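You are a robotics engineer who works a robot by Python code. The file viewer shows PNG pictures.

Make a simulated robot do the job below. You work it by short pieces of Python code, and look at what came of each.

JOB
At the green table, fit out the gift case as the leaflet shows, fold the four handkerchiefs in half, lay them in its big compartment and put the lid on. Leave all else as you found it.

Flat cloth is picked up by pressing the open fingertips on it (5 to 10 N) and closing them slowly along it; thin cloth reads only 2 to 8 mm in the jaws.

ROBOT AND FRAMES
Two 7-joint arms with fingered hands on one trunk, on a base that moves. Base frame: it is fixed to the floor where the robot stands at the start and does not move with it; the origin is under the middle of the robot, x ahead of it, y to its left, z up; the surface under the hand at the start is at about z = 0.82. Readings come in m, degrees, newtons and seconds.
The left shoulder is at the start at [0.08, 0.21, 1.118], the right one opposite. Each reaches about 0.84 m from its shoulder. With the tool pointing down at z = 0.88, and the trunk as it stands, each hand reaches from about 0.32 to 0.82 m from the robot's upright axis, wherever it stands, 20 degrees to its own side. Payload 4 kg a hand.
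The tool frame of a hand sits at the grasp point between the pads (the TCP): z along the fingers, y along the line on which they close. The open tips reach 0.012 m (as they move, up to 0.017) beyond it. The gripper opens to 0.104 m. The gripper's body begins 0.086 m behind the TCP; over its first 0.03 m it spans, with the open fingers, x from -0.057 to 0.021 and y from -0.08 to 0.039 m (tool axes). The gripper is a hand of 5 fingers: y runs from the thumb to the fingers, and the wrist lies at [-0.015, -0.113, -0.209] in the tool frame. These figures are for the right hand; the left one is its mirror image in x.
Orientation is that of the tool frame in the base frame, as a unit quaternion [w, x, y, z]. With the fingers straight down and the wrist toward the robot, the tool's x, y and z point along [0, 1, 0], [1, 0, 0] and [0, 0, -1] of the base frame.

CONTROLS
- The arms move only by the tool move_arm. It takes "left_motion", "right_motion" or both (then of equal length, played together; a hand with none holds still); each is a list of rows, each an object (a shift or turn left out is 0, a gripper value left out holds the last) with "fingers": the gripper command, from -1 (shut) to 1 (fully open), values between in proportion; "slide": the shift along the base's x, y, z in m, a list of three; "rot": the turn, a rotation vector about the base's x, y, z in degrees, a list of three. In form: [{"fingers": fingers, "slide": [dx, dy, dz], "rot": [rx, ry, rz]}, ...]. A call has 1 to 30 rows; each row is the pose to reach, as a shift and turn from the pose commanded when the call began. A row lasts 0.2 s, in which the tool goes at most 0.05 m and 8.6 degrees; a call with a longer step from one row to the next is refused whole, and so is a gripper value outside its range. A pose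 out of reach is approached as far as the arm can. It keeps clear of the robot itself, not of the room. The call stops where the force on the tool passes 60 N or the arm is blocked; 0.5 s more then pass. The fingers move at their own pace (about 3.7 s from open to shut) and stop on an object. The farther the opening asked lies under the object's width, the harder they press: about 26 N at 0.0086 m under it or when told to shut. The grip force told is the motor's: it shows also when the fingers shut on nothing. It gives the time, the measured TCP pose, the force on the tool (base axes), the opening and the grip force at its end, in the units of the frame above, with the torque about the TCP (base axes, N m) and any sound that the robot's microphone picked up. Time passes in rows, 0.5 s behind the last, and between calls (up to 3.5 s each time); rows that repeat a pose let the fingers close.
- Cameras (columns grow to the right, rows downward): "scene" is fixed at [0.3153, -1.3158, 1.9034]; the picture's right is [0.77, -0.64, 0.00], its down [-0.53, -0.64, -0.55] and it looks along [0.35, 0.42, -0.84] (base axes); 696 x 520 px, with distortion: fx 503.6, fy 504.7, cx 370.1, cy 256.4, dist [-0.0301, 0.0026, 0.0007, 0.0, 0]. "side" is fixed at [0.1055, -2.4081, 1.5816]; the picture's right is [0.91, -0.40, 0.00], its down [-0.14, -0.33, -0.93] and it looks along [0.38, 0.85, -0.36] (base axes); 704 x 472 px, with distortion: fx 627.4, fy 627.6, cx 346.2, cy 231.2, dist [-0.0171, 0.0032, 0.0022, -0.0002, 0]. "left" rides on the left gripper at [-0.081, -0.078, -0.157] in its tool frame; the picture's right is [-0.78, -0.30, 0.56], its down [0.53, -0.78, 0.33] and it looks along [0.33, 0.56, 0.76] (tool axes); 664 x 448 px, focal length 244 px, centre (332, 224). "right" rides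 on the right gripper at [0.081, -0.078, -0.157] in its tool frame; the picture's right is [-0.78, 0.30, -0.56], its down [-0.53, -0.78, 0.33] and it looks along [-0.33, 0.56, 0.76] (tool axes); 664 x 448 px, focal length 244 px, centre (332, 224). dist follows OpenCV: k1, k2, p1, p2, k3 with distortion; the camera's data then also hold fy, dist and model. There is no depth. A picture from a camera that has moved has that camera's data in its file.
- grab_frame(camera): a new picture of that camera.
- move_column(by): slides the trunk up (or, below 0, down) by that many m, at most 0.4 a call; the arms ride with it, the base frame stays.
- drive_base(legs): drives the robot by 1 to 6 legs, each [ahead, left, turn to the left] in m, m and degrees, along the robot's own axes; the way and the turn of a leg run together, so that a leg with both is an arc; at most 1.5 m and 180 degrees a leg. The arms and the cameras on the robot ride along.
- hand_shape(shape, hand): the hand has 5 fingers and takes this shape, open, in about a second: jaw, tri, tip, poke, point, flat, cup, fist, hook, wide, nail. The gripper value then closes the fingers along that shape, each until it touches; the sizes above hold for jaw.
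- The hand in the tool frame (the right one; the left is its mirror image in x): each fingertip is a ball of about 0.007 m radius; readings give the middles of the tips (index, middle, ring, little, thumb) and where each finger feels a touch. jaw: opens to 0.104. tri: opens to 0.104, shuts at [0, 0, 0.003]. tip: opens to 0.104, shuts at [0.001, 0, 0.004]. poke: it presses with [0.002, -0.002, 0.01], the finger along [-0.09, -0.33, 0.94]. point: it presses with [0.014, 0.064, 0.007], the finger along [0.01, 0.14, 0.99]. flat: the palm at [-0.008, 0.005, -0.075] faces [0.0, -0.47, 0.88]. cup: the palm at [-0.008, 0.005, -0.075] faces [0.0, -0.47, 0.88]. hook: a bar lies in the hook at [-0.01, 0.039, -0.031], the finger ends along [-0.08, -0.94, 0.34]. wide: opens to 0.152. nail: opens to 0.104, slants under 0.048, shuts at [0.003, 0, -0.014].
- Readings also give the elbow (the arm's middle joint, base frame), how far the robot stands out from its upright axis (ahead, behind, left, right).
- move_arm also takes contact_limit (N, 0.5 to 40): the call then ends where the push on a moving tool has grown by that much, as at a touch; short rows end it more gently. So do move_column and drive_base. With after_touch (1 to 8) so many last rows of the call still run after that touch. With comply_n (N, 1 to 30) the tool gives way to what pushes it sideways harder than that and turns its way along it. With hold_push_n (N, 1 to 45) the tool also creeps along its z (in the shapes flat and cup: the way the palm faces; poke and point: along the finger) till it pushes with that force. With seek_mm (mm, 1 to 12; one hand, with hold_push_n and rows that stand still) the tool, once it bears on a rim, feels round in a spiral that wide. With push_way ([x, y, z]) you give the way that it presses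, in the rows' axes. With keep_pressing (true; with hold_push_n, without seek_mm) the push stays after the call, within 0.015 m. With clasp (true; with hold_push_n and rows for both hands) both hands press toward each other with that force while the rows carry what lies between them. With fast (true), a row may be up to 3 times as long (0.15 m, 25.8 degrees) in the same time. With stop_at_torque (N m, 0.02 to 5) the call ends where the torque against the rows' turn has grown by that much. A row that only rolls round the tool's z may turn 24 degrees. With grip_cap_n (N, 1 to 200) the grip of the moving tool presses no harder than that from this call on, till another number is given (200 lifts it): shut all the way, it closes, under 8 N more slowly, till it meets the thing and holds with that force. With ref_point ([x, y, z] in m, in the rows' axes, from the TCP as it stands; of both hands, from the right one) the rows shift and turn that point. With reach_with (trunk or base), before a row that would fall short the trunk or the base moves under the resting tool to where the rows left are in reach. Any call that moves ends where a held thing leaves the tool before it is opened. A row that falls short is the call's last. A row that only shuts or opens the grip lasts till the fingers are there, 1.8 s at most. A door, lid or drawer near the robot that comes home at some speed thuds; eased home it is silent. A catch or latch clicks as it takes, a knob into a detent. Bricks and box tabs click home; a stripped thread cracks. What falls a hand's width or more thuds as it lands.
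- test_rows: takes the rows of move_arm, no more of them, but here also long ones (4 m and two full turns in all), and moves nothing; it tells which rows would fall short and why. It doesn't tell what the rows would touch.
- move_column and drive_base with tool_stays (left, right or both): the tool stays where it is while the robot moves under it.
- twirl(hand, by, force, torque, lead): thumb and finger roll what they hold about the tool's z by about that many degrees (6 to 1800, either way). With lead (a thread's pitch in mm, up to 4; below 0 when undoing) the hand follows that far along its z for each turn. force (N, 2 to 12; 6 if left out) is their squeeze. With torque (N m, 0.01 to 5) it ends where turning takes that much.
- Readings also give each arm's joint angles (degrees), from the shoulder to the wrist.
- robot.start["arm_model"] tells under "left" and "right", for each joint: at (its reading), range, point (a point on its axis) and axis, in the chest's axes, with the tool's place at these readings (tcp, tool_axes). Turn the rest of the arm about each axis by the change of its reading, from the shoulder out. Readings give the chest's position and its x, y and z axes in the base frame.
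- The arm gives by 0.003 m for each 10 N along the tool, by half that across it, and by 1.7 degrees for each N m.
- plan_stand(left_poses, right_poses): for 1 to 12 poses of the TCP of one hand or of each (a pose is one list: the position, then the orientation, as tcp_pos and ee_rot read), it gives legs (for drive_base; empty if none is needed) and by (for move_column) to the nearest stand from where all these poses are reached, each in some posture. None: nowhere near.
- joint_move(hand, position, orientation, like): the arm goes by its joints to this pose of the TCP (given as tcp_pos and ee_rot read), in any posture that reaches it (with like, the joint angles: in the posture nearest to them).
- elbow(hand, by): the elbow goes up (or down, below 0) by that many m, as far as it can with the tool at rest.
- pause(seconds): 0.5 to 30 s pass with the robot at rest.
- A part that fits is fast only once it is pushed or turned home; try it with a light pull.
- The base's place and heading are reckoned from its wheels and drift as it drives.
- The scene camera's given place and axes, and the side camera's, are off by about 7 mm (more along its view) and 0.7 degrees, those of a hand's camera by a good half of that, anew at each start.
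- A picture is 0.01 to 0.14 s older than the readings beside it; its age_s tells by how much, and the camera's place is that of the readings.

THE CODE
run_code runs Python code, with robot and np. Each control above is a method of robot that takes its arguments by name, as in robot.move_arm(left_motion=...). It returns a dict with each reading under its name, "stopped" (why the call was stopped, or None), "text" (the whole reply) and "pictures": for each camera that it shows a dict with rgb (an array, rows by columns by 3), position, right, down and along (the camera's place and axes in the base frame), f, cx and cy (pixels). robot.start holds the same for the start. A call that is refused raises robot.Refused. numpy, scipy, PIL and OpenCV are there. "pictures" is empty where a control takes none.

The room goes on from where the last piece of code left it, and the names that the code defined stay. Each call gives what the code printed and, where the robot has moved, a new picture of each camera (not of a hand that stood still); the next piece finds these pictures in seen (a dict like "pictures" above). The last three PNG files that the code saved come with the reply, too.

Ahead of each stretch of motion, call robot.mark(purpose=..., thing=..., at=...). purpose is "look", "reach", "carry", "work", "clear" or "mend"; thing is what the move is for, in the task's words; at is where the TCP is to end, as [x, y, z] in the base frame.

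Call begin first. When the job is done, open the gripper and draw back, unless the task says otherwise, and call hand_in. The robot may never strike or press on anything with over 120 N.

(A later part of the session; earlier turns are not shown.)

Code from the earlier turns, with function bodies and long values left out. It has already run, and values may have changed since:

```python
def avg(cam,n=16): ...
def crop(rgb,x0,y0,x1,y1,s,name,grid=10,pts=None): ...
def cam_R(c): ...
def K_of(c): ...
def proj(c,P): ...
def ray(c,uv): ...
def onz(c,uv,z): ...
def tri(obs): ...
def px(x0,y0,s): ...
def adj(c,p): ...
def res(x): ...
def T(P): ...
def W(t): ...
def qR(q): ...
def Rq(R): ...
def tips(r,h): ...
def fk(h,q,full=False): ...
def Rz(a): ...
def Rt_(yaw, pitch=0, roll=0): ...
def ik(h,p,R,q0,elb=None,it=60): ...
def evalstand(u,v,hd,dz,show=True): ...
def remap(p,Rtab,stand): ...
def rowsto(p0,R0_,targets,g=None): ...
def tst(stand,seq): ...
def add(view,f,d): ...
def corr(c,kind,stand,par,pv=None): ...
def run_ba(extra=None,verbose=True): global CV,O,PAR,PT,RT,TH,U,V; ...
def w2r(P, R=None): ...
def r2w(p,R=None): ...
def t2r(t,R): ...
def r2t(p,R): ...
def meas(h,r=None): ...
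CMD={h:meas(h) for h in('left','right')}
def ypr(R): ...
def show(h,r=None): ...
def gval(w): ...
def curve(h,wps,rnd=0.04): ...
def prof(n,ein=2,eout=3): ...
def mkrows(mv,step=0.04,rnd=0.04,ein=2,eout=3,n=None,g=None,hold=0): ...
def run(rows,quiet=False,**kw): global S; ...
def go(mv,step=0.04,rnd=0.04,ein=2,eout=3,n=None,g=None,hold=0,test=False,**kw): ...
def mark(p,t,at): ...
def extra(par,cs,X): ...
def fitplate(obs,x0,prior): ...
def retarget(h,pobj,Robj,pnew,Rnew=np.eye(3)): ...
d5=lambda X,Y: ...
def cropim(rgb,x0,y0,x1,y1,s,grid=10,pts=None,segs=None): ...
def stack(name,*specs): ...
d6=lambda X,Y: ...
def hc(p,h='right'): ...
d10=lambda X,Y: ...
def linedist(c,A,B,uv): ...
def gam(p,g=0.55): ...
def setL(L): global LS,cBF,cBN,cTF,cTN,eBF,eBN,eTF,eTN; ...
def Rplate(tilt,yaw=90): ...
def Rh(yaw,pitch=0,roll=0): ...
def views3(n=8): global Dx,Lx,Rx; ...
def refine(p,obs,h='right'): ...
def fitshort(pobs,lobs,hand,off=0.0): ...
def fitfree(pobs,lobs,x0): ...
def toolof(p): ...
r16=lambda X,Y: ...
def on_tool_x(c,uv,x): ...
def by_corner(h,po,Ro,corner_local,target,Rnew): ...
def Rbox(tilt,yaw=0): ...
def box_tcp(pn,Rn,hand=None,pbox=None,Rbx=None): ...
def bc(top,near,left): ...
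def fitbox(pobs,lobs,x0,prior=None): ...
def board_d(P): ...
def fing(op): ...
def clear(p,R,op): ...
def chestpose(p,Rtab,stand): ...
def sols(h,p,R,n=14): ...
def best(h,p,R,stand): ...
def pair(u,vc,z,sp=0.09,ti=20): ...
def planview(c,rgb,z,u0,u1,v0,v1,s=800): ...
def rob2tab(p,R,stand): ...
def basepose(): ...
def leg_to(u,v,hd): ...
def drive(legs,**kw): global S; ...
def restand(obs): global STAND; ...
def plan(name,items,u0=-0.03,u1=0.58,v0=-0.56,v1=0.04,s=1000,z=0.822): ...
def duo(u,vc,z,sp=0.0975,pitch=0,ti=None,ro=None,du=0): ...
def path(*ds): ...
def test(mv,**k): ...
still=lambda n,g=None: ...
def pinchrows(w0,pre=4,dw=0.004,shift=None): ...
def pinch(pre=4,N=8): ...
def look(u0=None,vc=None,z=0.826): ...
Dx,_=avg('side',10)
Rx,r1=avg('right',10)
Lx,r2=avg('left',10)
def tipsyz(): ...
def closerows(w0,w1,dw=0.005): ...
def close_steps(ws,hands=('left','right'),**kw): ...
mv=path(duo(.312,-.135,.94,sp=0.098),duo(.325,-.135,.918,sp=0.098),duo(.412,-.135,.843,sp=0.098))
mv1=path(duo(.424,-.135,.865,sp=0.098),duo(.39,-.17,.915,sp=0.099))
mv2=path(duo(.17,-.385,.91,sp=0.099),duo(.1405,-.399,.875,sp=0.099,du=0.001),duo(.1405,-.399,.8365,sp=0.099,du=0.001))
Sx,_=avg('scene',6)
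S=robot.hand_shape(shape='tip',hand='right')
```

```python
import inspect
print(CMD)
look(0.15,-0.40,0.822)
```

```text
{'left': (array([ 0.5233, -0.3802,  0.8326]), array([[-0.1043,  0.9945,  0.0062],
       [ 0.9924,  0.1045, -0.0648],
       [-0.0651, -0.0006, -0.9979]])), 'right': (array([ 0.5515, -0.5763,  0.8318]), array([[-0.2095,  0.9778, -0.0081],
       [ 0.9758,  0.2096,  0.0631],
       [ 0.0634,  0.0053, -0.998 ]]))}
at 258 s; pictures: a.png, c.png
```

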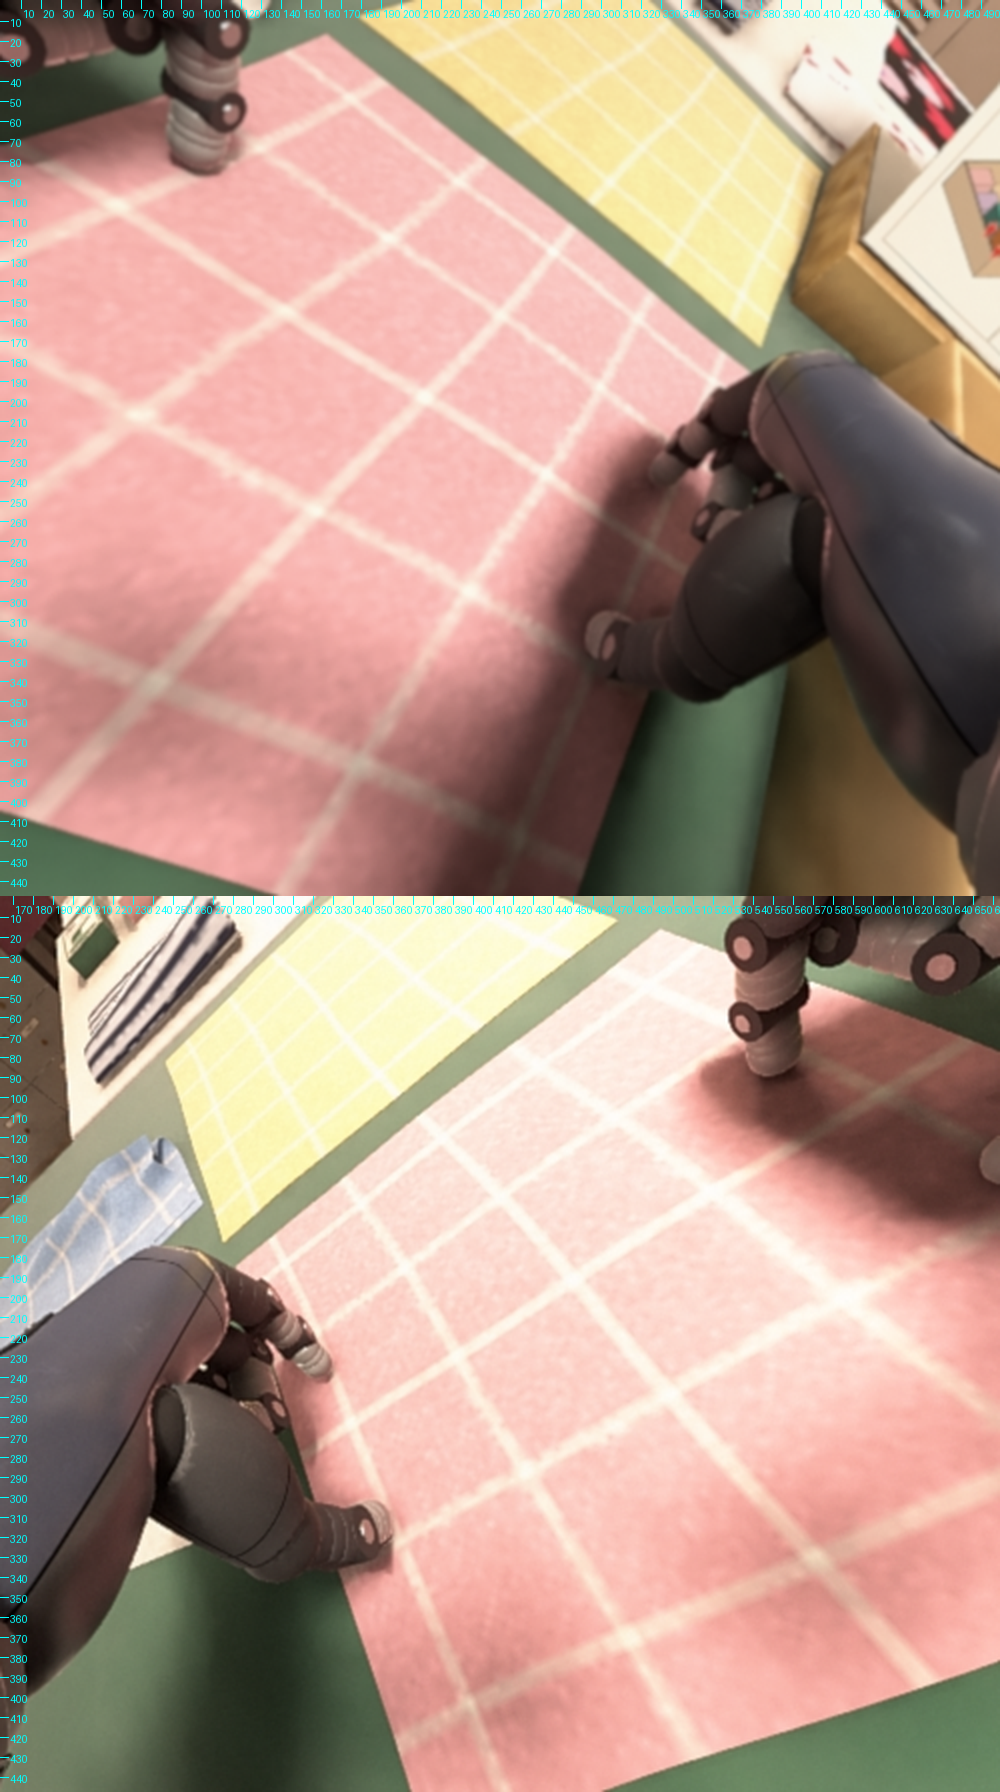

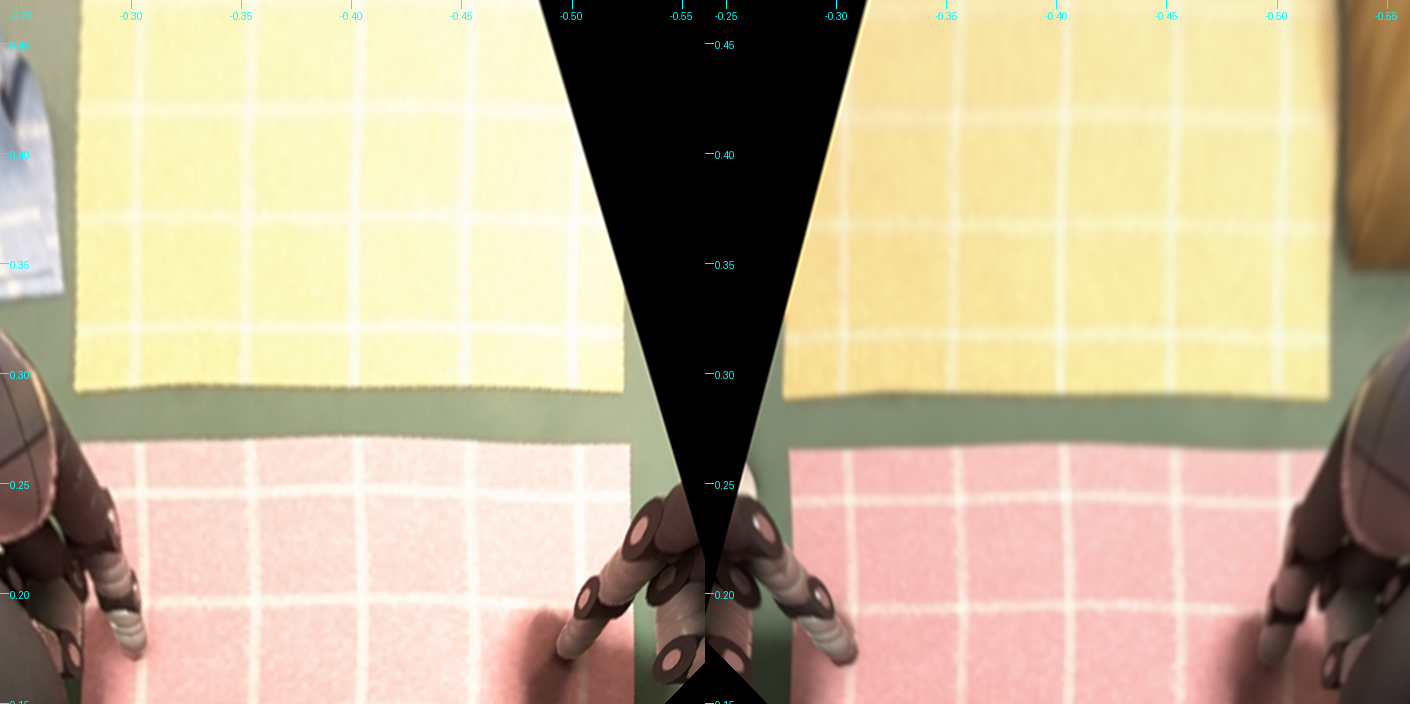

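```python
mark('work','pink handkerchief',(0.142,-0.40,0.832))
r=close_steps([0.049,0.043,0.037,0.031],grip_cap_n=14)
look(0.0,-0.40,0.824)
```

```text
left tcp [ 0.1422 -0.3013  0.8328] yaw,aboutV,aboutU [-3.08 -0.13 -3.74] cmd [ 0.1422 -0.3013  0.8328] [-3.08 -0.13 -3.74] F [ 0.2 -0.8  2.6] M [0.1  0.19 0.38] w 0.0569 grip 0.1
right tcp [ 0.1391 -0.4985  0.8319] yaw,aboutV,aboutU [ 3.01 -0.23  3.73] cmd [ 0.1391 -0.4985  0.8319] [ 3.01 -0.23  3.73] F [-0.3 -1.8  4.1] M [0.32 0.14 0.11] w 0.0526 grip 0.0
t 259.5 rows 4 stopped: stopped in row 1 (right hand): the held thing left the tool; the commanded pose is now the measured one ["left joints allow a turn about the tool's z of: [80.0, -100.0]", "right joints allow a turn about the tool's z of: [90.0, -220.0]", 'stopped in row 1 (right hand): the held thing left the tool; the commanded pose is now the measured one']
L [[0.001, 0.0354, 0.0039], [0.009, -0.0045, -0.0466], [0.0009, -0.0393, 0.0039]] R [[-0.0006, 0.0323, 0.0042], [-0.0092, -0.0037, -0.0469], [-0.0003, -0.0379, 0.0028]]
left tcp [ 0.1423 -0.3007  0.8332] yaw,aboutV,aboutU [-3.09  0.03 -3.73] cmd [ 0.1423 -0.3007  0.8332] [-3.09  0.03 -3.73] F [0.9 0.  2.4] M [0.07 0.3  0.3 ] w 0.0336 grip 0.1
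right tcp [ 0.1391 -0.4984  0.832 ] yaw,aboutV,aboutU [ 3.01 -0.3   3.64] cmd [ 0.1391 -0.4984  0.832 ] [ 3.01 -0.3   3.64] F [-1.  -0.1  2.3] M [0.13 0.04 0.07] w 0.0493 grip 0.0
t 265.6 rows 3 stopped: stopped in row 2 (left hand): the held thing left the tool; the commanded pose is now the measured one ["left joints allow a turn about the tool's z of: [80.0, -100.0]", "right joints allow a turn about the tool's z of: [90.0, -220.0]", 'stopped in row 2 (left hand): the held thing left the tool; the commanded pose is now the measured one']
L [[-0.0001, 0.0234, 0.0036], [0.0095, -0.0042, -0.0479], [0.0009, -0.0238, 0.0026]] R [[-0.0006, 0.0323, 0.0042], [-0.0092, -0.0037, -0.0469], [-0.0002, -0.0329, 0.0034]]
left tcp [ 0.1424 -0.3007  0.8333] yaw,aboutV,aboutU [-3.09  0.03 -3.73] cmd [ 0.1424 -0.3007  0.8333] [-3.09  0.03 -3.73] F [0.5 0.1 2.2] M [0.04 0.25 0.29] w 0.0321 grip 0.1
right tcp [ 0.1392 -0.4984  0.832 ] yaw,aboutV,aboutU [ 3.01 -0.3   3.64] cmd [ 0.1392 -0.4984  0.832 ] [ 3.01 -0.3   3.64] F [ 1.7 -0.8  1.9] M [0.28 0.34 0.16] w 0.0286 grip 0.1
t 267.3 rows 1 stopped: stopped in row 1 (right hand): the held thing left the tool; the commanded pose is now the measured one ["left joints allow a turn about the tool's z of: [80.0, -100.0]", "right joints allow a turn about the tool's z of: [90.0, -220.0]", 'stopped in row 1 (right hand): the held thing left the tool; the commanded pose is now the measured one']
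L [[0.0, 0.0235, 0.0039], [0.0095, -0.0042, -0.0479], [0.0009, -0.0238, 0.0026]] R [[-0.0002, 0.0209, 0.0035], [-0.0092, -0.0041, -0.0481], [0.0013, -0.0214, 0.003]]
at 267 s; pictures: scene, right, left, side, a.png, c.png
```

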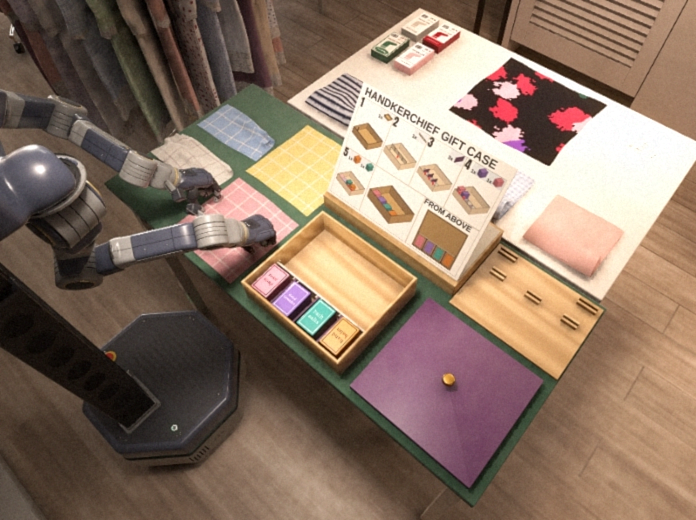

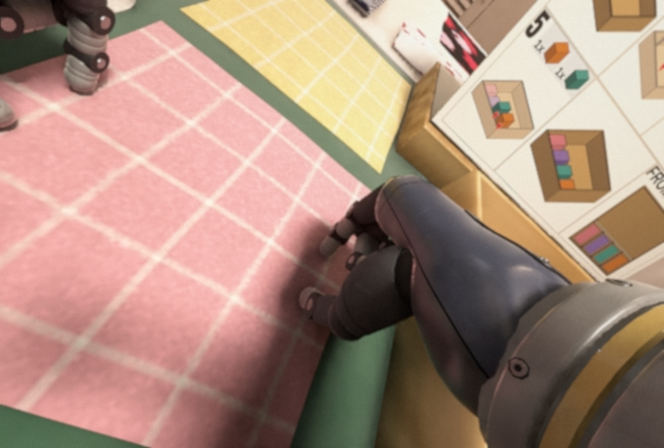

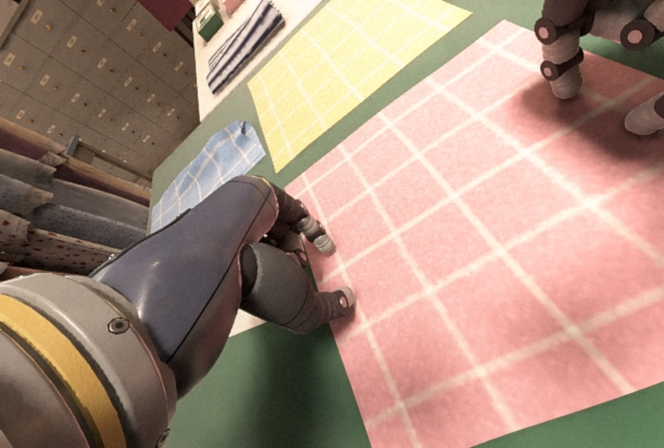

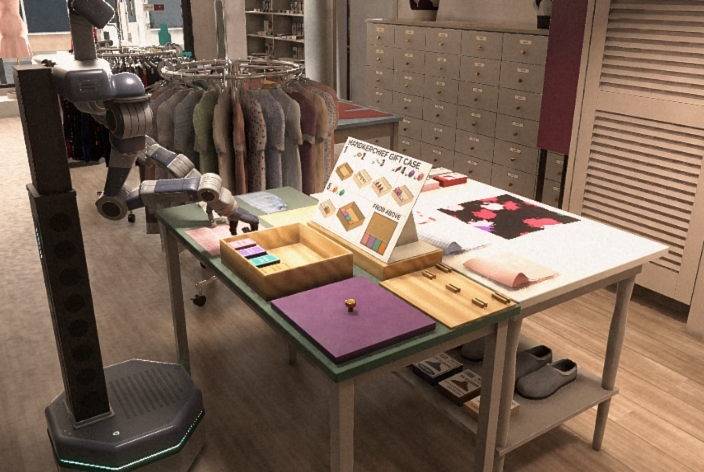

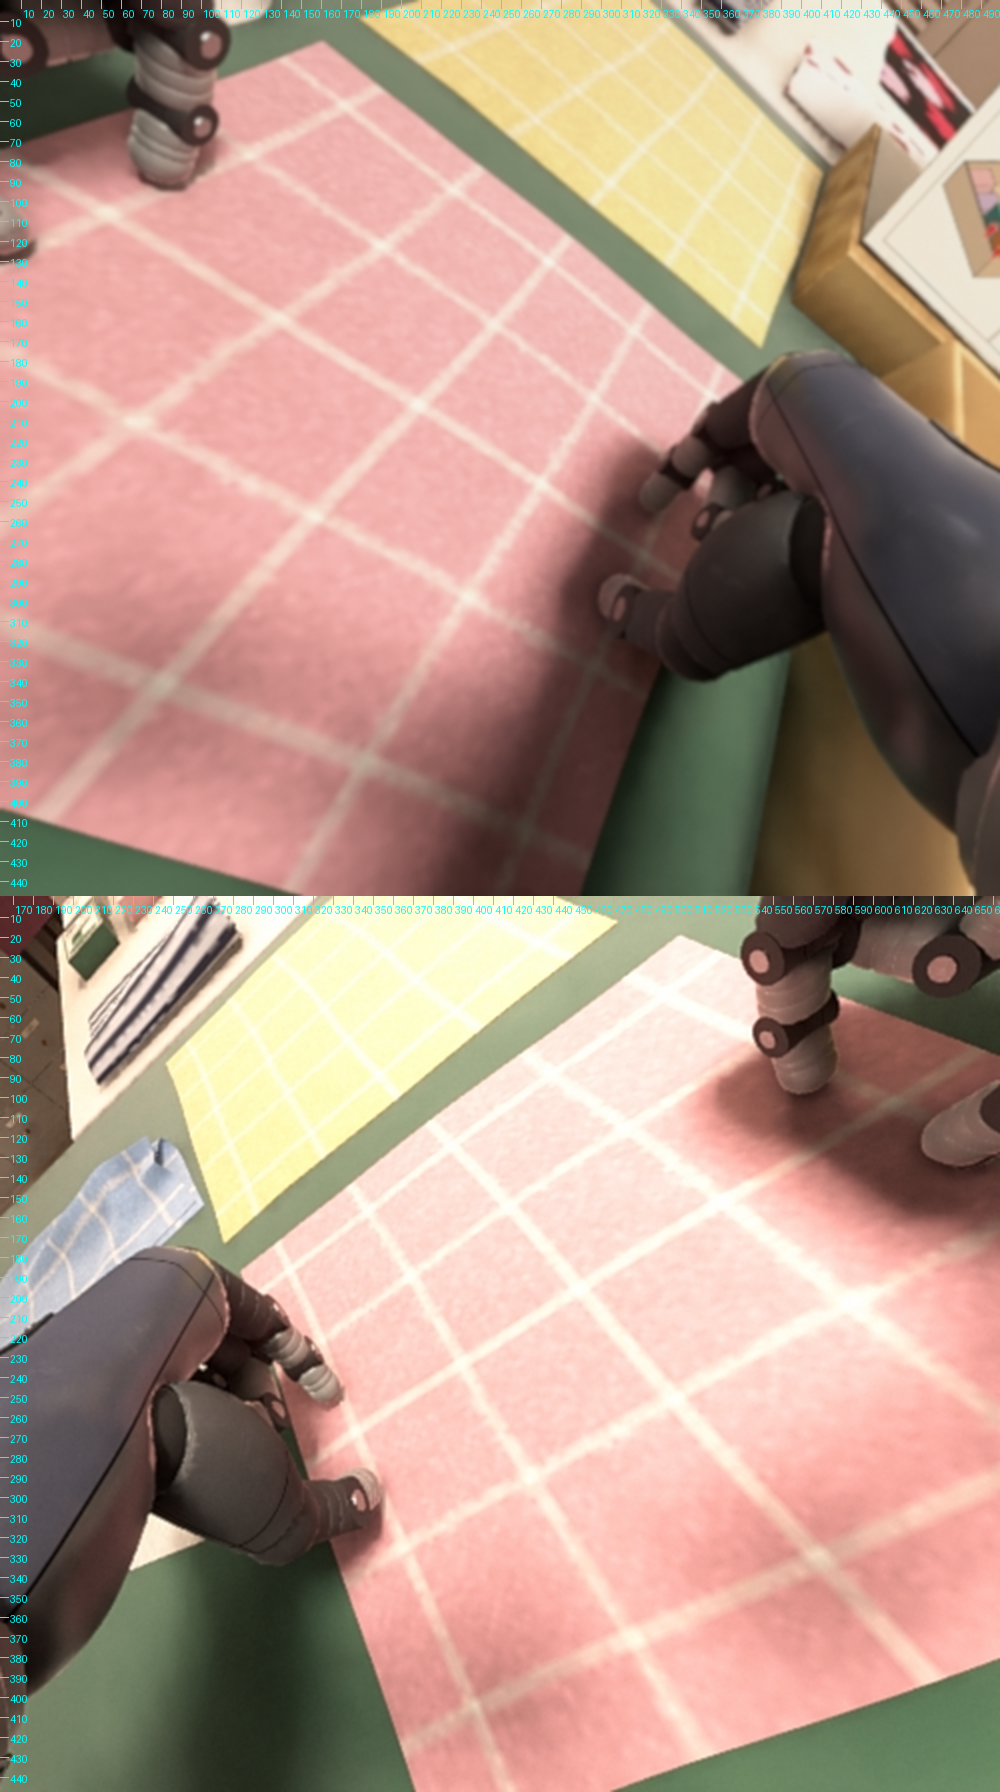

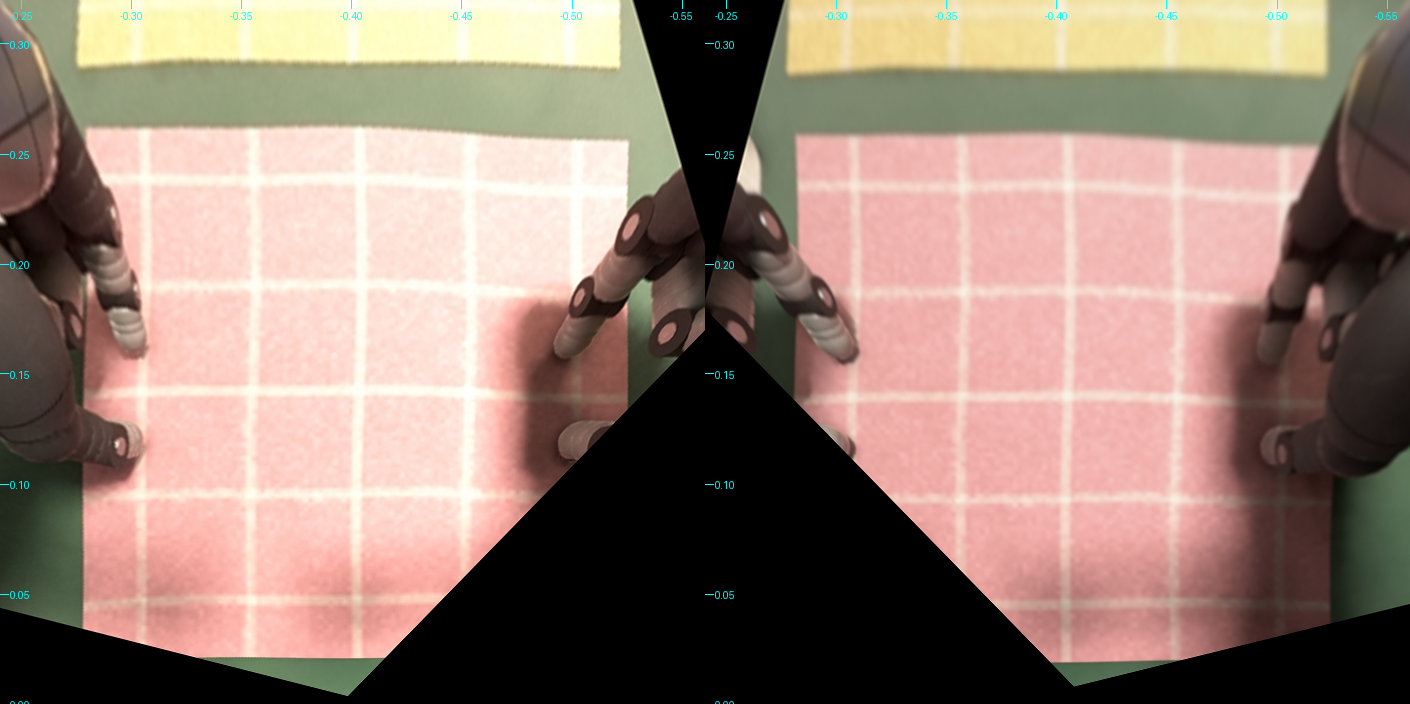

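```python
def close_press(ws,dz=0.0015,hands=('left','right'),tries=4,**kw):
    import re
    ws=list(ws)
    for attempt in range(tries):
        rows={}
        for h in hands:
            d=dz[h] if isinstance(dz,dict) else dz
            rows[h+'_motion']=[{'slide':[0,0,-d]}]*2+[{'slide':[0,0,-d],'fingers':(gval(w) if w>0 else -1)} for w in ws]
        r=run(rows,**kw); tipsyz()
        if not r['stopped']: return r
        k=int(re.search(r'row (\d+)',r['stopped']).group(1))-2
        ws=ws[max(k,0):] or [ws[-1]]
    return r
r=close_press([0.025,0.020,0.015],dz=0.0016,tries=1,grip_cap_n=14)
look(0.0,-0.40,0.824)
```

```text
left tcp [ 0.142  -0.301   0.8326] yaw,aboutV,aboutU [-3.16 -0.05 -3.82] cmd [ 0.142  -0.301   0.8326] [-3.16 -0.05 -3.82] F [-0.4  0.5  4.3] M [-0.04  0.31  0.26] w 0.021 grip 0.1
right tcp [ 0.1391 -0.4985  0.8305] yaw,aboutV,aboutU [ 3.01 -0.21  3.56] cmd [ 0.1391 -0.4985  0.8305] [ 3.01 -0.21  3.56] F [-0.1 -0.2  1.2] M [0.17 0.12 0.16] w 0.0204 grip 0.0
t 268.8 rows 5 stopped: stopped in row 3 (left hand): the held thing left the tool; the commanded pose is now the measured one ["left joints allow a turn about the tool's z of: [80.0, -100.0]", "right joints allow a turn about the tool's z of: [90.0, -210.0]", 'stopped in row 3 (left hand): the held thing left the tool; the commanded pose is now the measured one']
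L [[-0.0005, 0.0156, 0.0031], [0.0077, -0.0035, -0.0484], [0.0004, -0.0179, 0.0021]] R [[0.001, 0.0109, 0.0023], [-0.0089, -0.0041, -0.0495], [0.0007, -0.0103, 0.0011]]
at 269 s; pictures: scene, right, left, side, a.png, c.png
```

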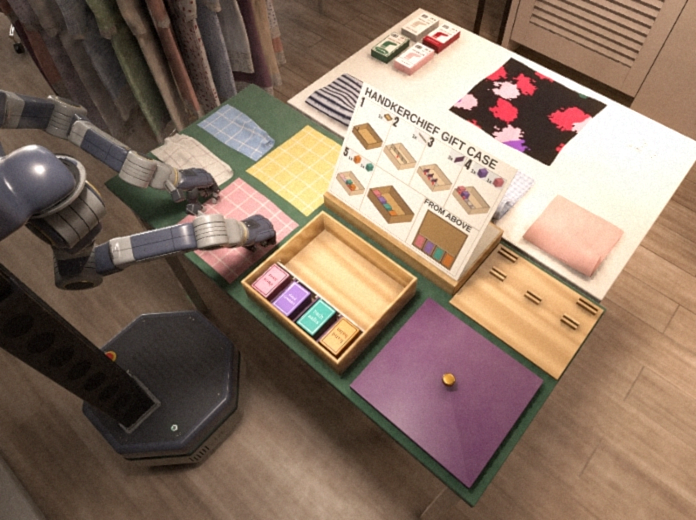

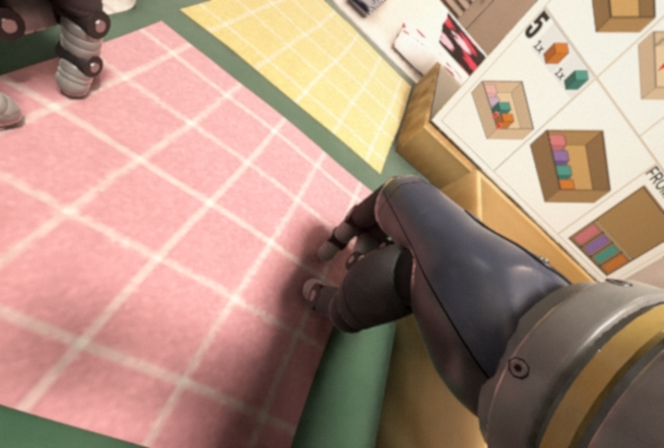

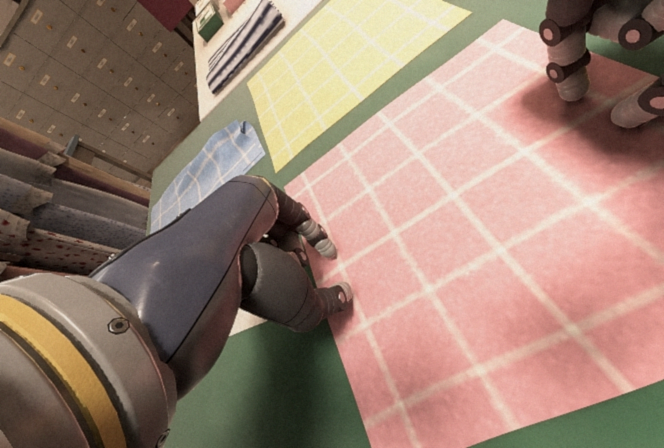

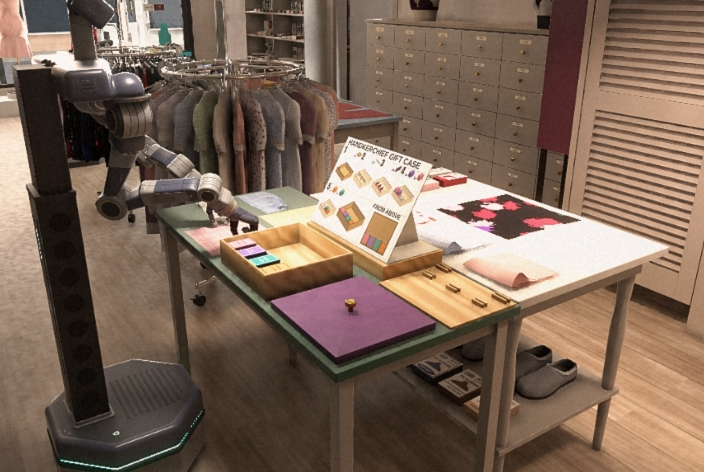

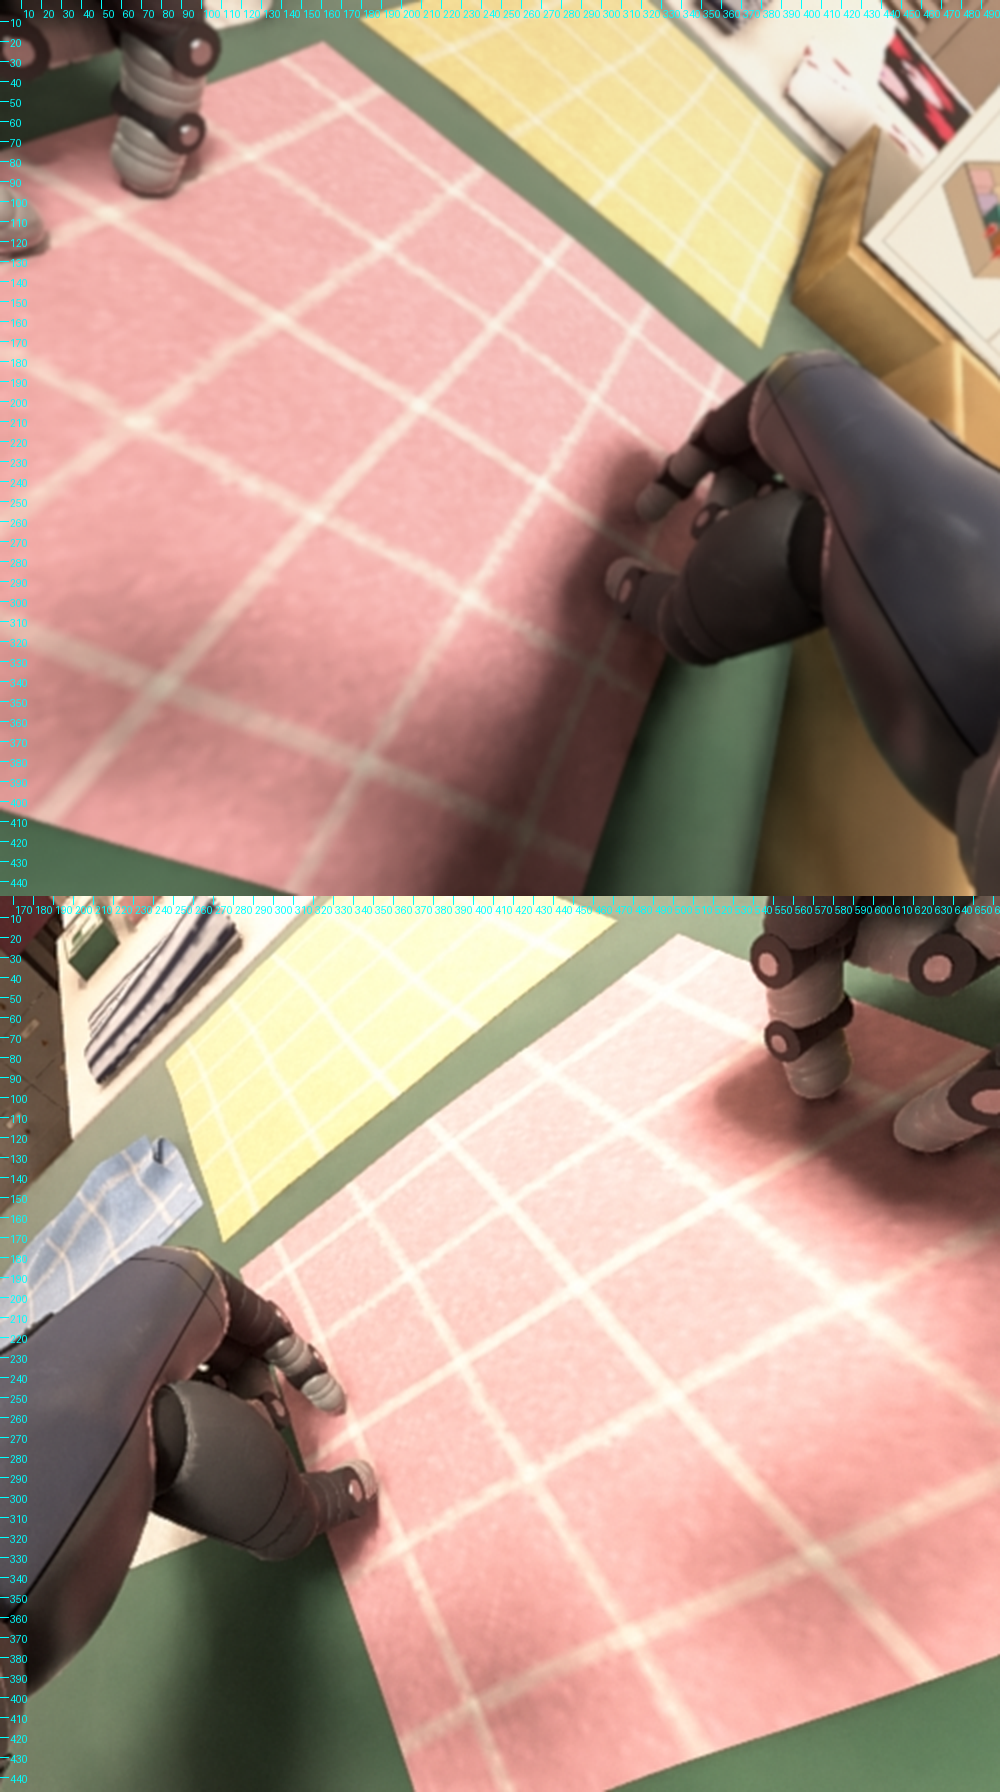

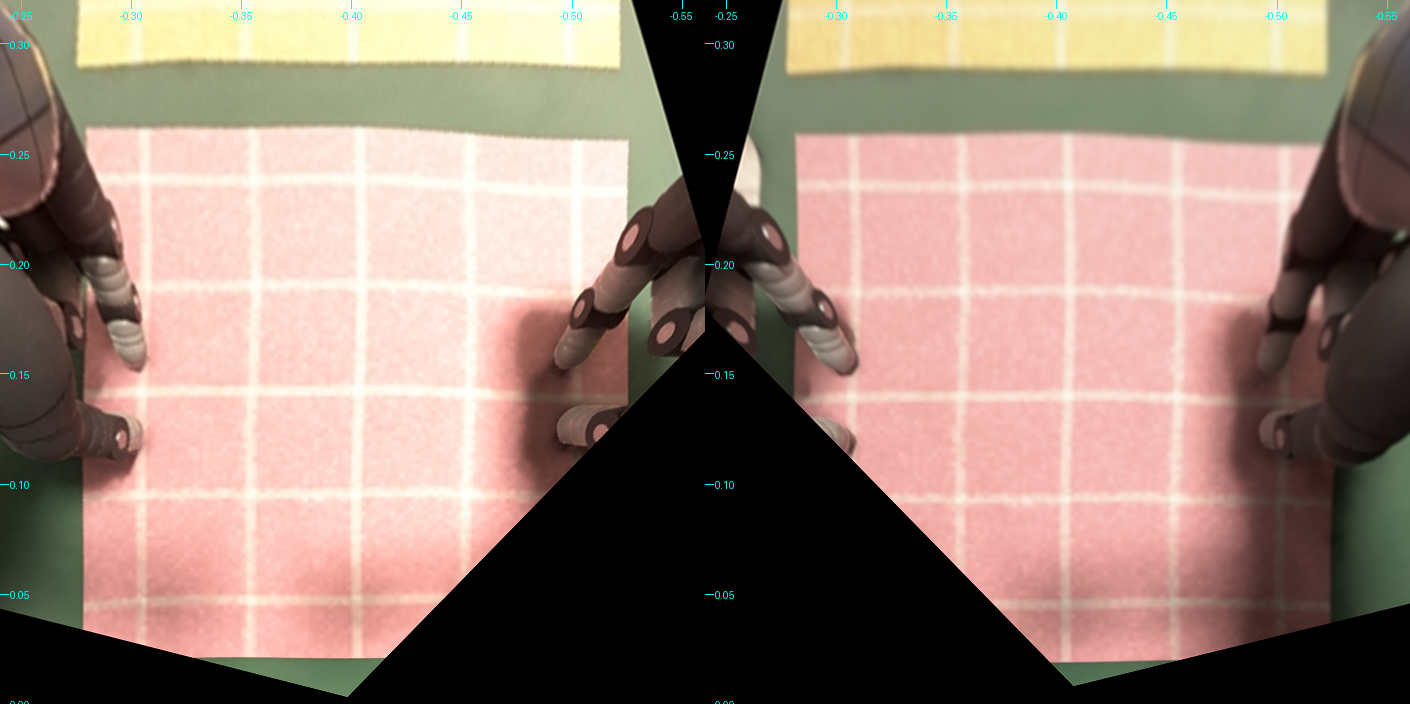

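```python
g=robot.grab_frame(camera='right')
print(g['text'])
```

```text
taken
at 269 s; pictures: none, as the robot has not moved
```

```python
mark('mend','pink handkerchief',(0.141,-0.40,0.832))
d=duo(0.1405,-0.3997,0.838,0.099,du=0.001)
go(path(d),n=2,g=(1,gval(0.06)),hold=2)
d=duo(0.1405,-0.3997,0.832,0.099,du=0.001)
go(path(d),n=2,hold=1,quiet=True) if False else None
mark('work','pink handkerchief',(0.141,-0.40,0.831))
rows={h+'_motion':[{'slide':[0,0,-0.003]},{'slide':[0,0,-0.005]}]+[{'slide':[0,0,-0.005]}]*5 for h in('left','right')}
r=run(rows,hold_push_n=9); tipsyz(); print(S['left_mean force'],S['right_mean force'])
```

```text
left tcp [ 0.1416 -0.3008  0.8378] yaw,aboutV,aboutU [-3.09  0.03 -3.73] cmd [ 0.1415 -0.3007  0.838 ] [-3.   0.  -3.5] F [1.6 0.  2.2] M [0.12 0.42 0.17] w 0.058 grip 0.0
right tcp [ 0.1399 -0.4982  0.8381] yaw,aboutV,aboutU [ 3.01 -0.3   3.64] cmd [ 0.1395 -0.4987  0.838 ] [3.  0.  3.5] F [-0.7 -2.6  1.4] M [0.5  0.17 0.42] w 0.0592 grip 0.0
t 270.1 rows 4 stopped: None ["left joints allow a turn about the tool's z of: [80.0, -60.0]", "right joints allow a turn about the tool's z of: [80.0, -220.0]"]
left tcp [ 0.1412 -0.3008  0.8326] yaw,aboutV,aboutU [-3.09 -0.04 -3.82] cmd [ 0.1412 -0.3008  0.8326] [-3.09 -0.04 -3.82] F [0.2 0.2 9.6] M [0.16 0.63 0.28] w 0.043 grip 6.8
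right tcp [ 0.1398 -0.4983  0.8316] yaw,aboutV,aboutU [ 3.01 -0.13  3.49] cmd [ 0.1398 -0.4983  0.8316] [ 3.01 -0.13  3.49] F [-1.9 -1.4  9.1] M [0.4  0.22 0.37] w 0.0592 grip 0.0
t 272.0 rows 7 stopped: None ["left joints allow a turn about the tool's z of: [80.0, -100.0]", "right joints allow a turn about the tool's z of: [80.0, -210.0]"]
L [[-0.0009, 0.0241, 0.004], [0.0079, -0.0028, -0.0494], [0.0006, -0.0291, 0.0025]] R [[0.0003, 0.0358, 0.0037], [-0.0094, -0.004, -0.0471], [0.0, -0.038, 0.003]]
[1.2, 0.01, 8.94] [-0.54, -1.29, 7.13]
at 272 s; pictures: scene, right, left, side
```

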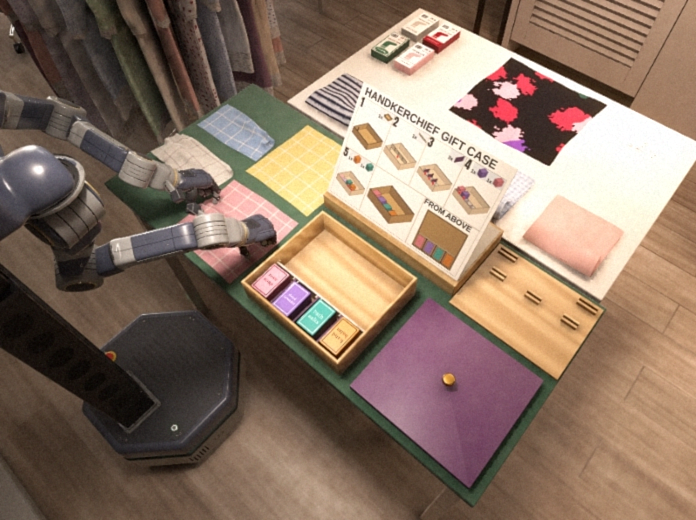

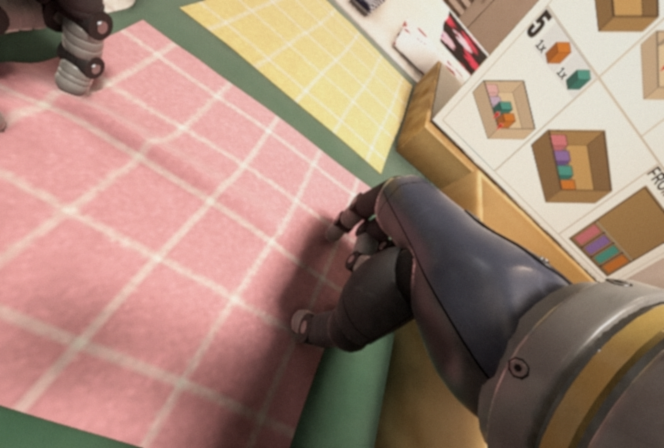

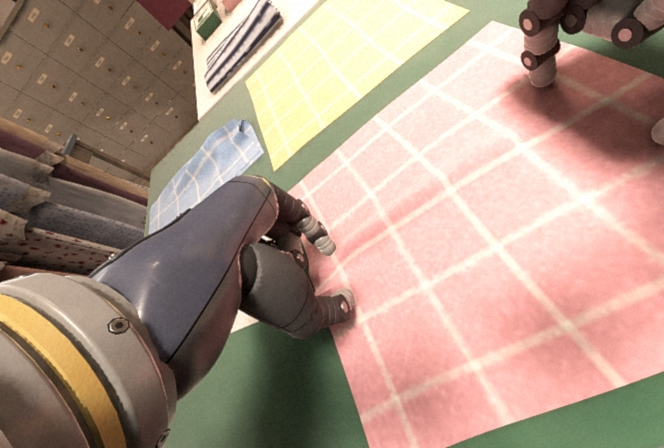

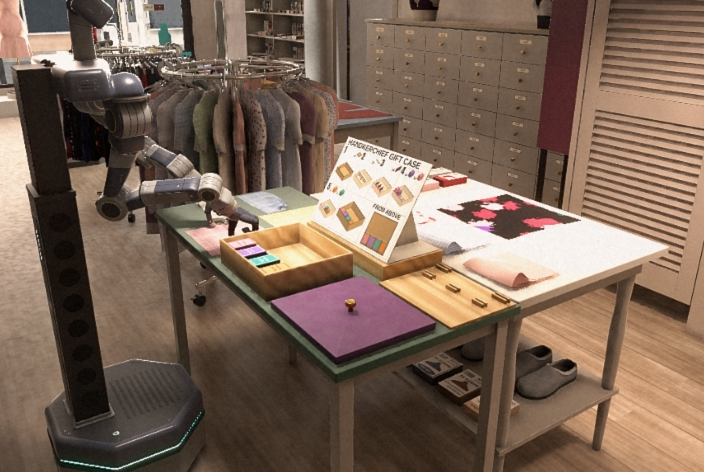

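```python
look(0.0,-0.40,0.824)
```

```text
at 272 s; pictures: a.png, c.png
```

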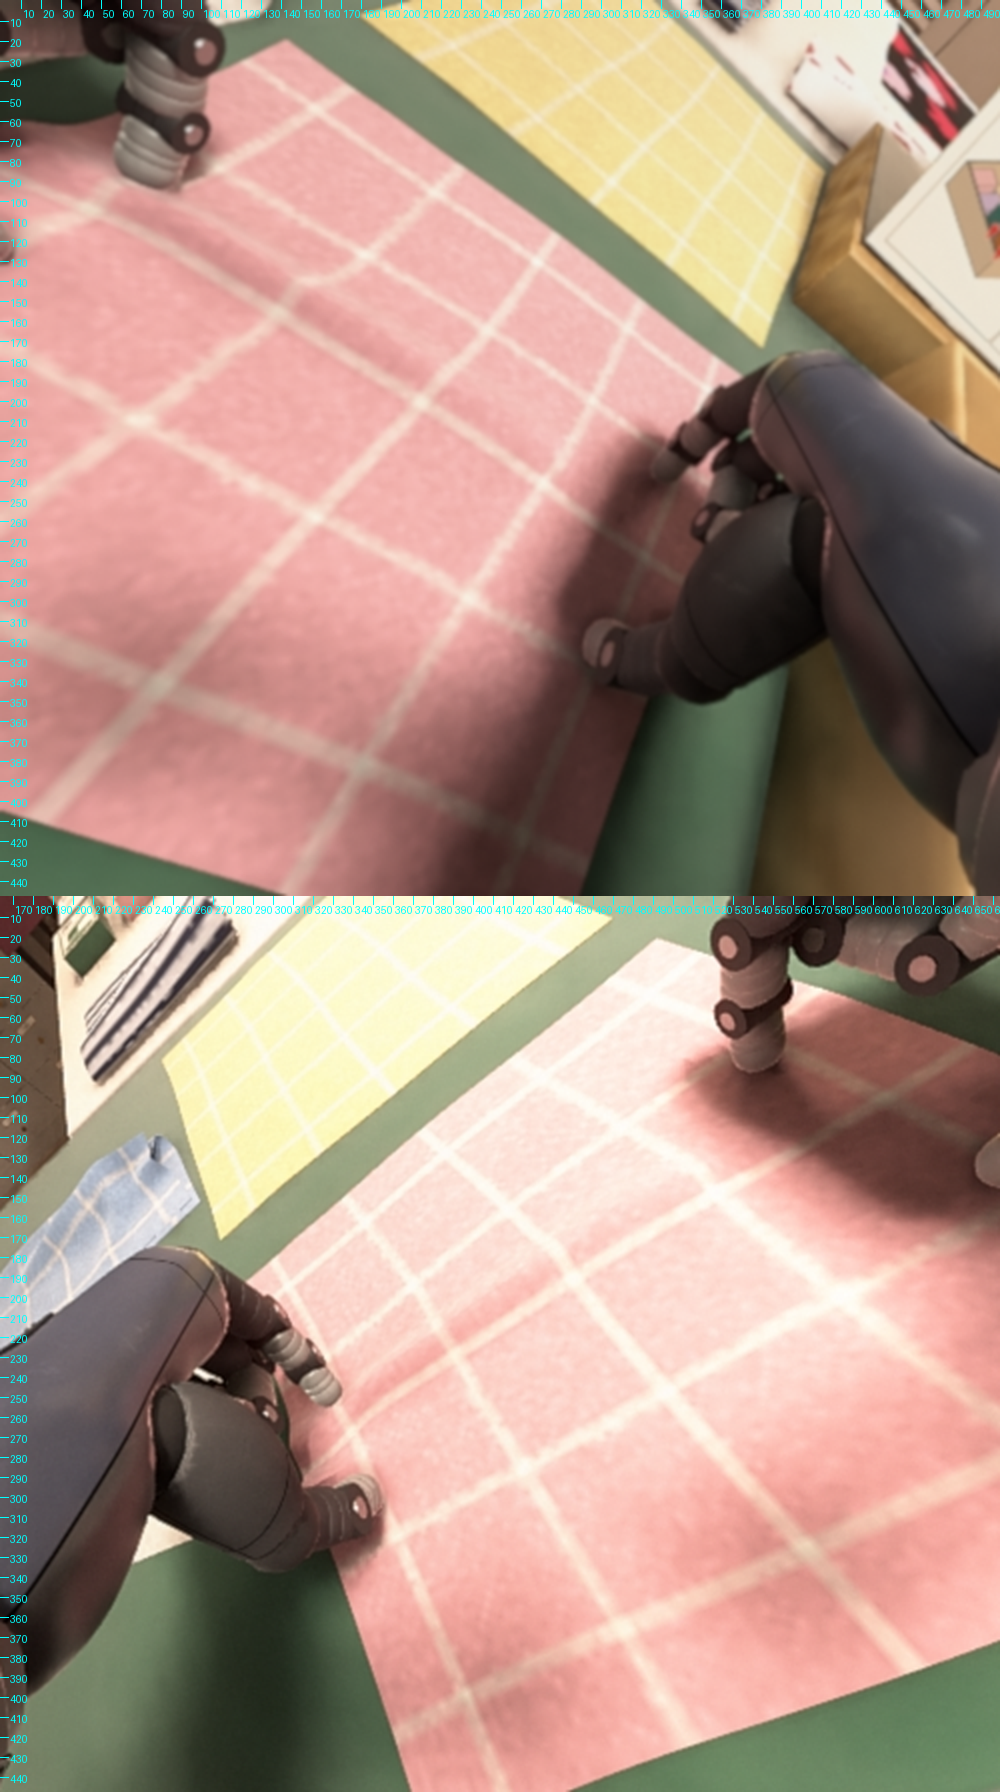

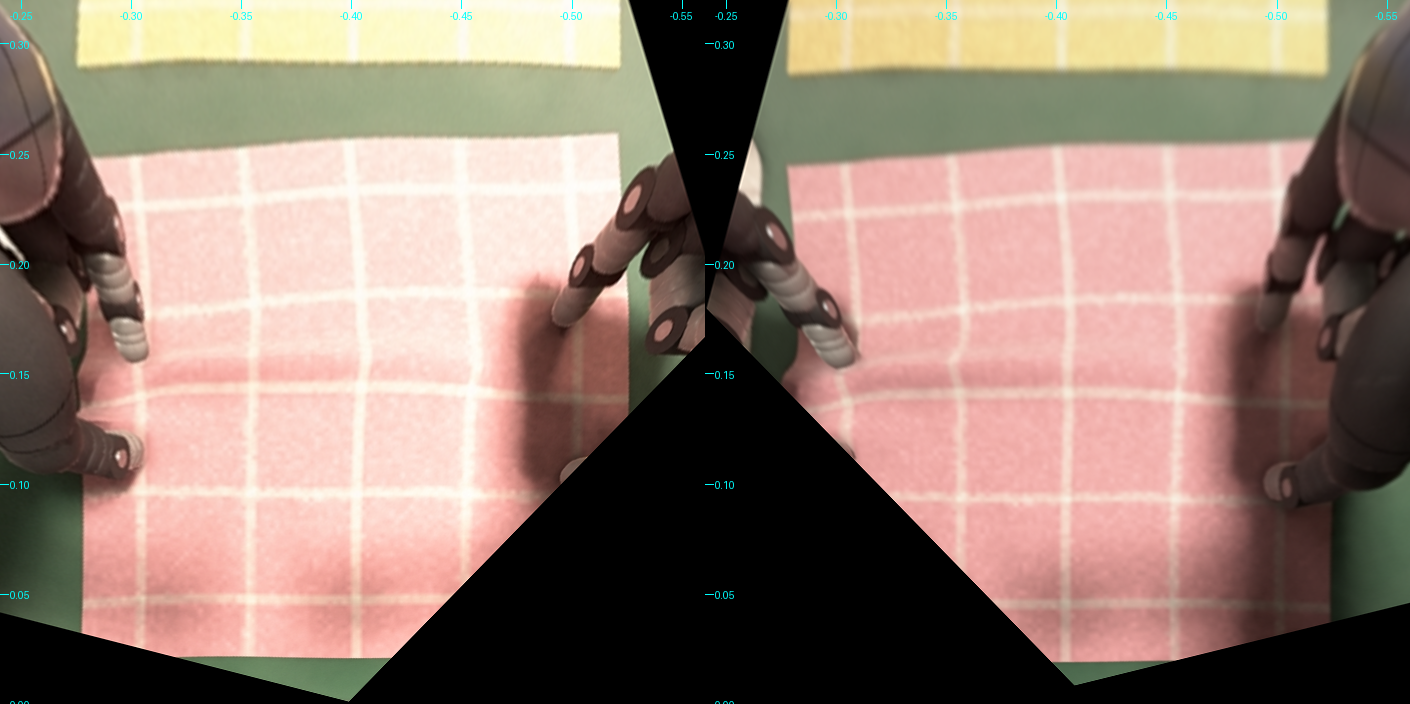

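```python
def close_hold(ws,F=9,hands=('left','right'),tries=4,gap=1,**kw):
    import re
    ws=list(ws)
    for attempt in range(tries):
        rows={}; idx=[]
        for h in hands:
            wh=S[h+'_gripper_width']; rr=[]; idx=[]
            if attempt>0:
                rr+=[{'slide':[0,0,0]}]*3; idx+=[0]*3
            for i,w in enumerate(ws):
                ww=min(w,wh-0.002)
                rr+=[{'fingers':(gval(ww) if ww>0 else -1)}]*gap; idx+=[i+1]*gap
            rows[h+'_motion']=rr
        r=run(rows,hold_push_n=F,**kw); tipsyz()
        if not r['stopped']: return r
        k=idx[int(re.search(r'row (\d+)',r['stopped']).group(1))-1]
        ws=ws[k:] or [ws[-1]]
    return r
r=close_hold([0.051,0.043,0.036,0.029],F=9,tries=1,grip_cap_n=14)
look(0.0,-0.40,0.824)
```

```text
left tcp [ 0.1416 -0.3013  0.8312] yaw,aboutV,aboutU [-3.16 -0.28 -3.91] cmd [ 0.1416 -0.3013  0.8312] [-3.16 -0.28 -3.91] F [ 0.9 -1.4 11.3] M [0.08 0.39 0.22] w 0.0154 grip 1.0
right tcp [ 0.1394 -0.4978  0.8304] yaw,aboutV,aboutU [ 3.01 -0.29  3.48] cmd [ 0.1394 -0.4978  0.8304] [ 3.01 -0.29  3.48] F [-0.7  0.6 10.2] M [0.02 0.3  0.15] w 0.0187 grip 1.1
t 275.9 rows 4 stopped: None ["left joints allow a turn about the tool's z of: [80.0, -110.0]", "right joints allow a turn about the tool's z of: [90.0, -210.0]"]
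L [[-0.001, 0.0094, 0.0016], [0.0086, -0.0031, -0.0516], [-0.0006, -0.0099, 0.0011]] R [[0.0015, 0.0104, 0.0021], [-0.0077, -0.0028, -0.052], [0.0014, -0.0111, 0.0007]]
at 276 s; pictures: scene, right, left, side, a.png, c.png
```

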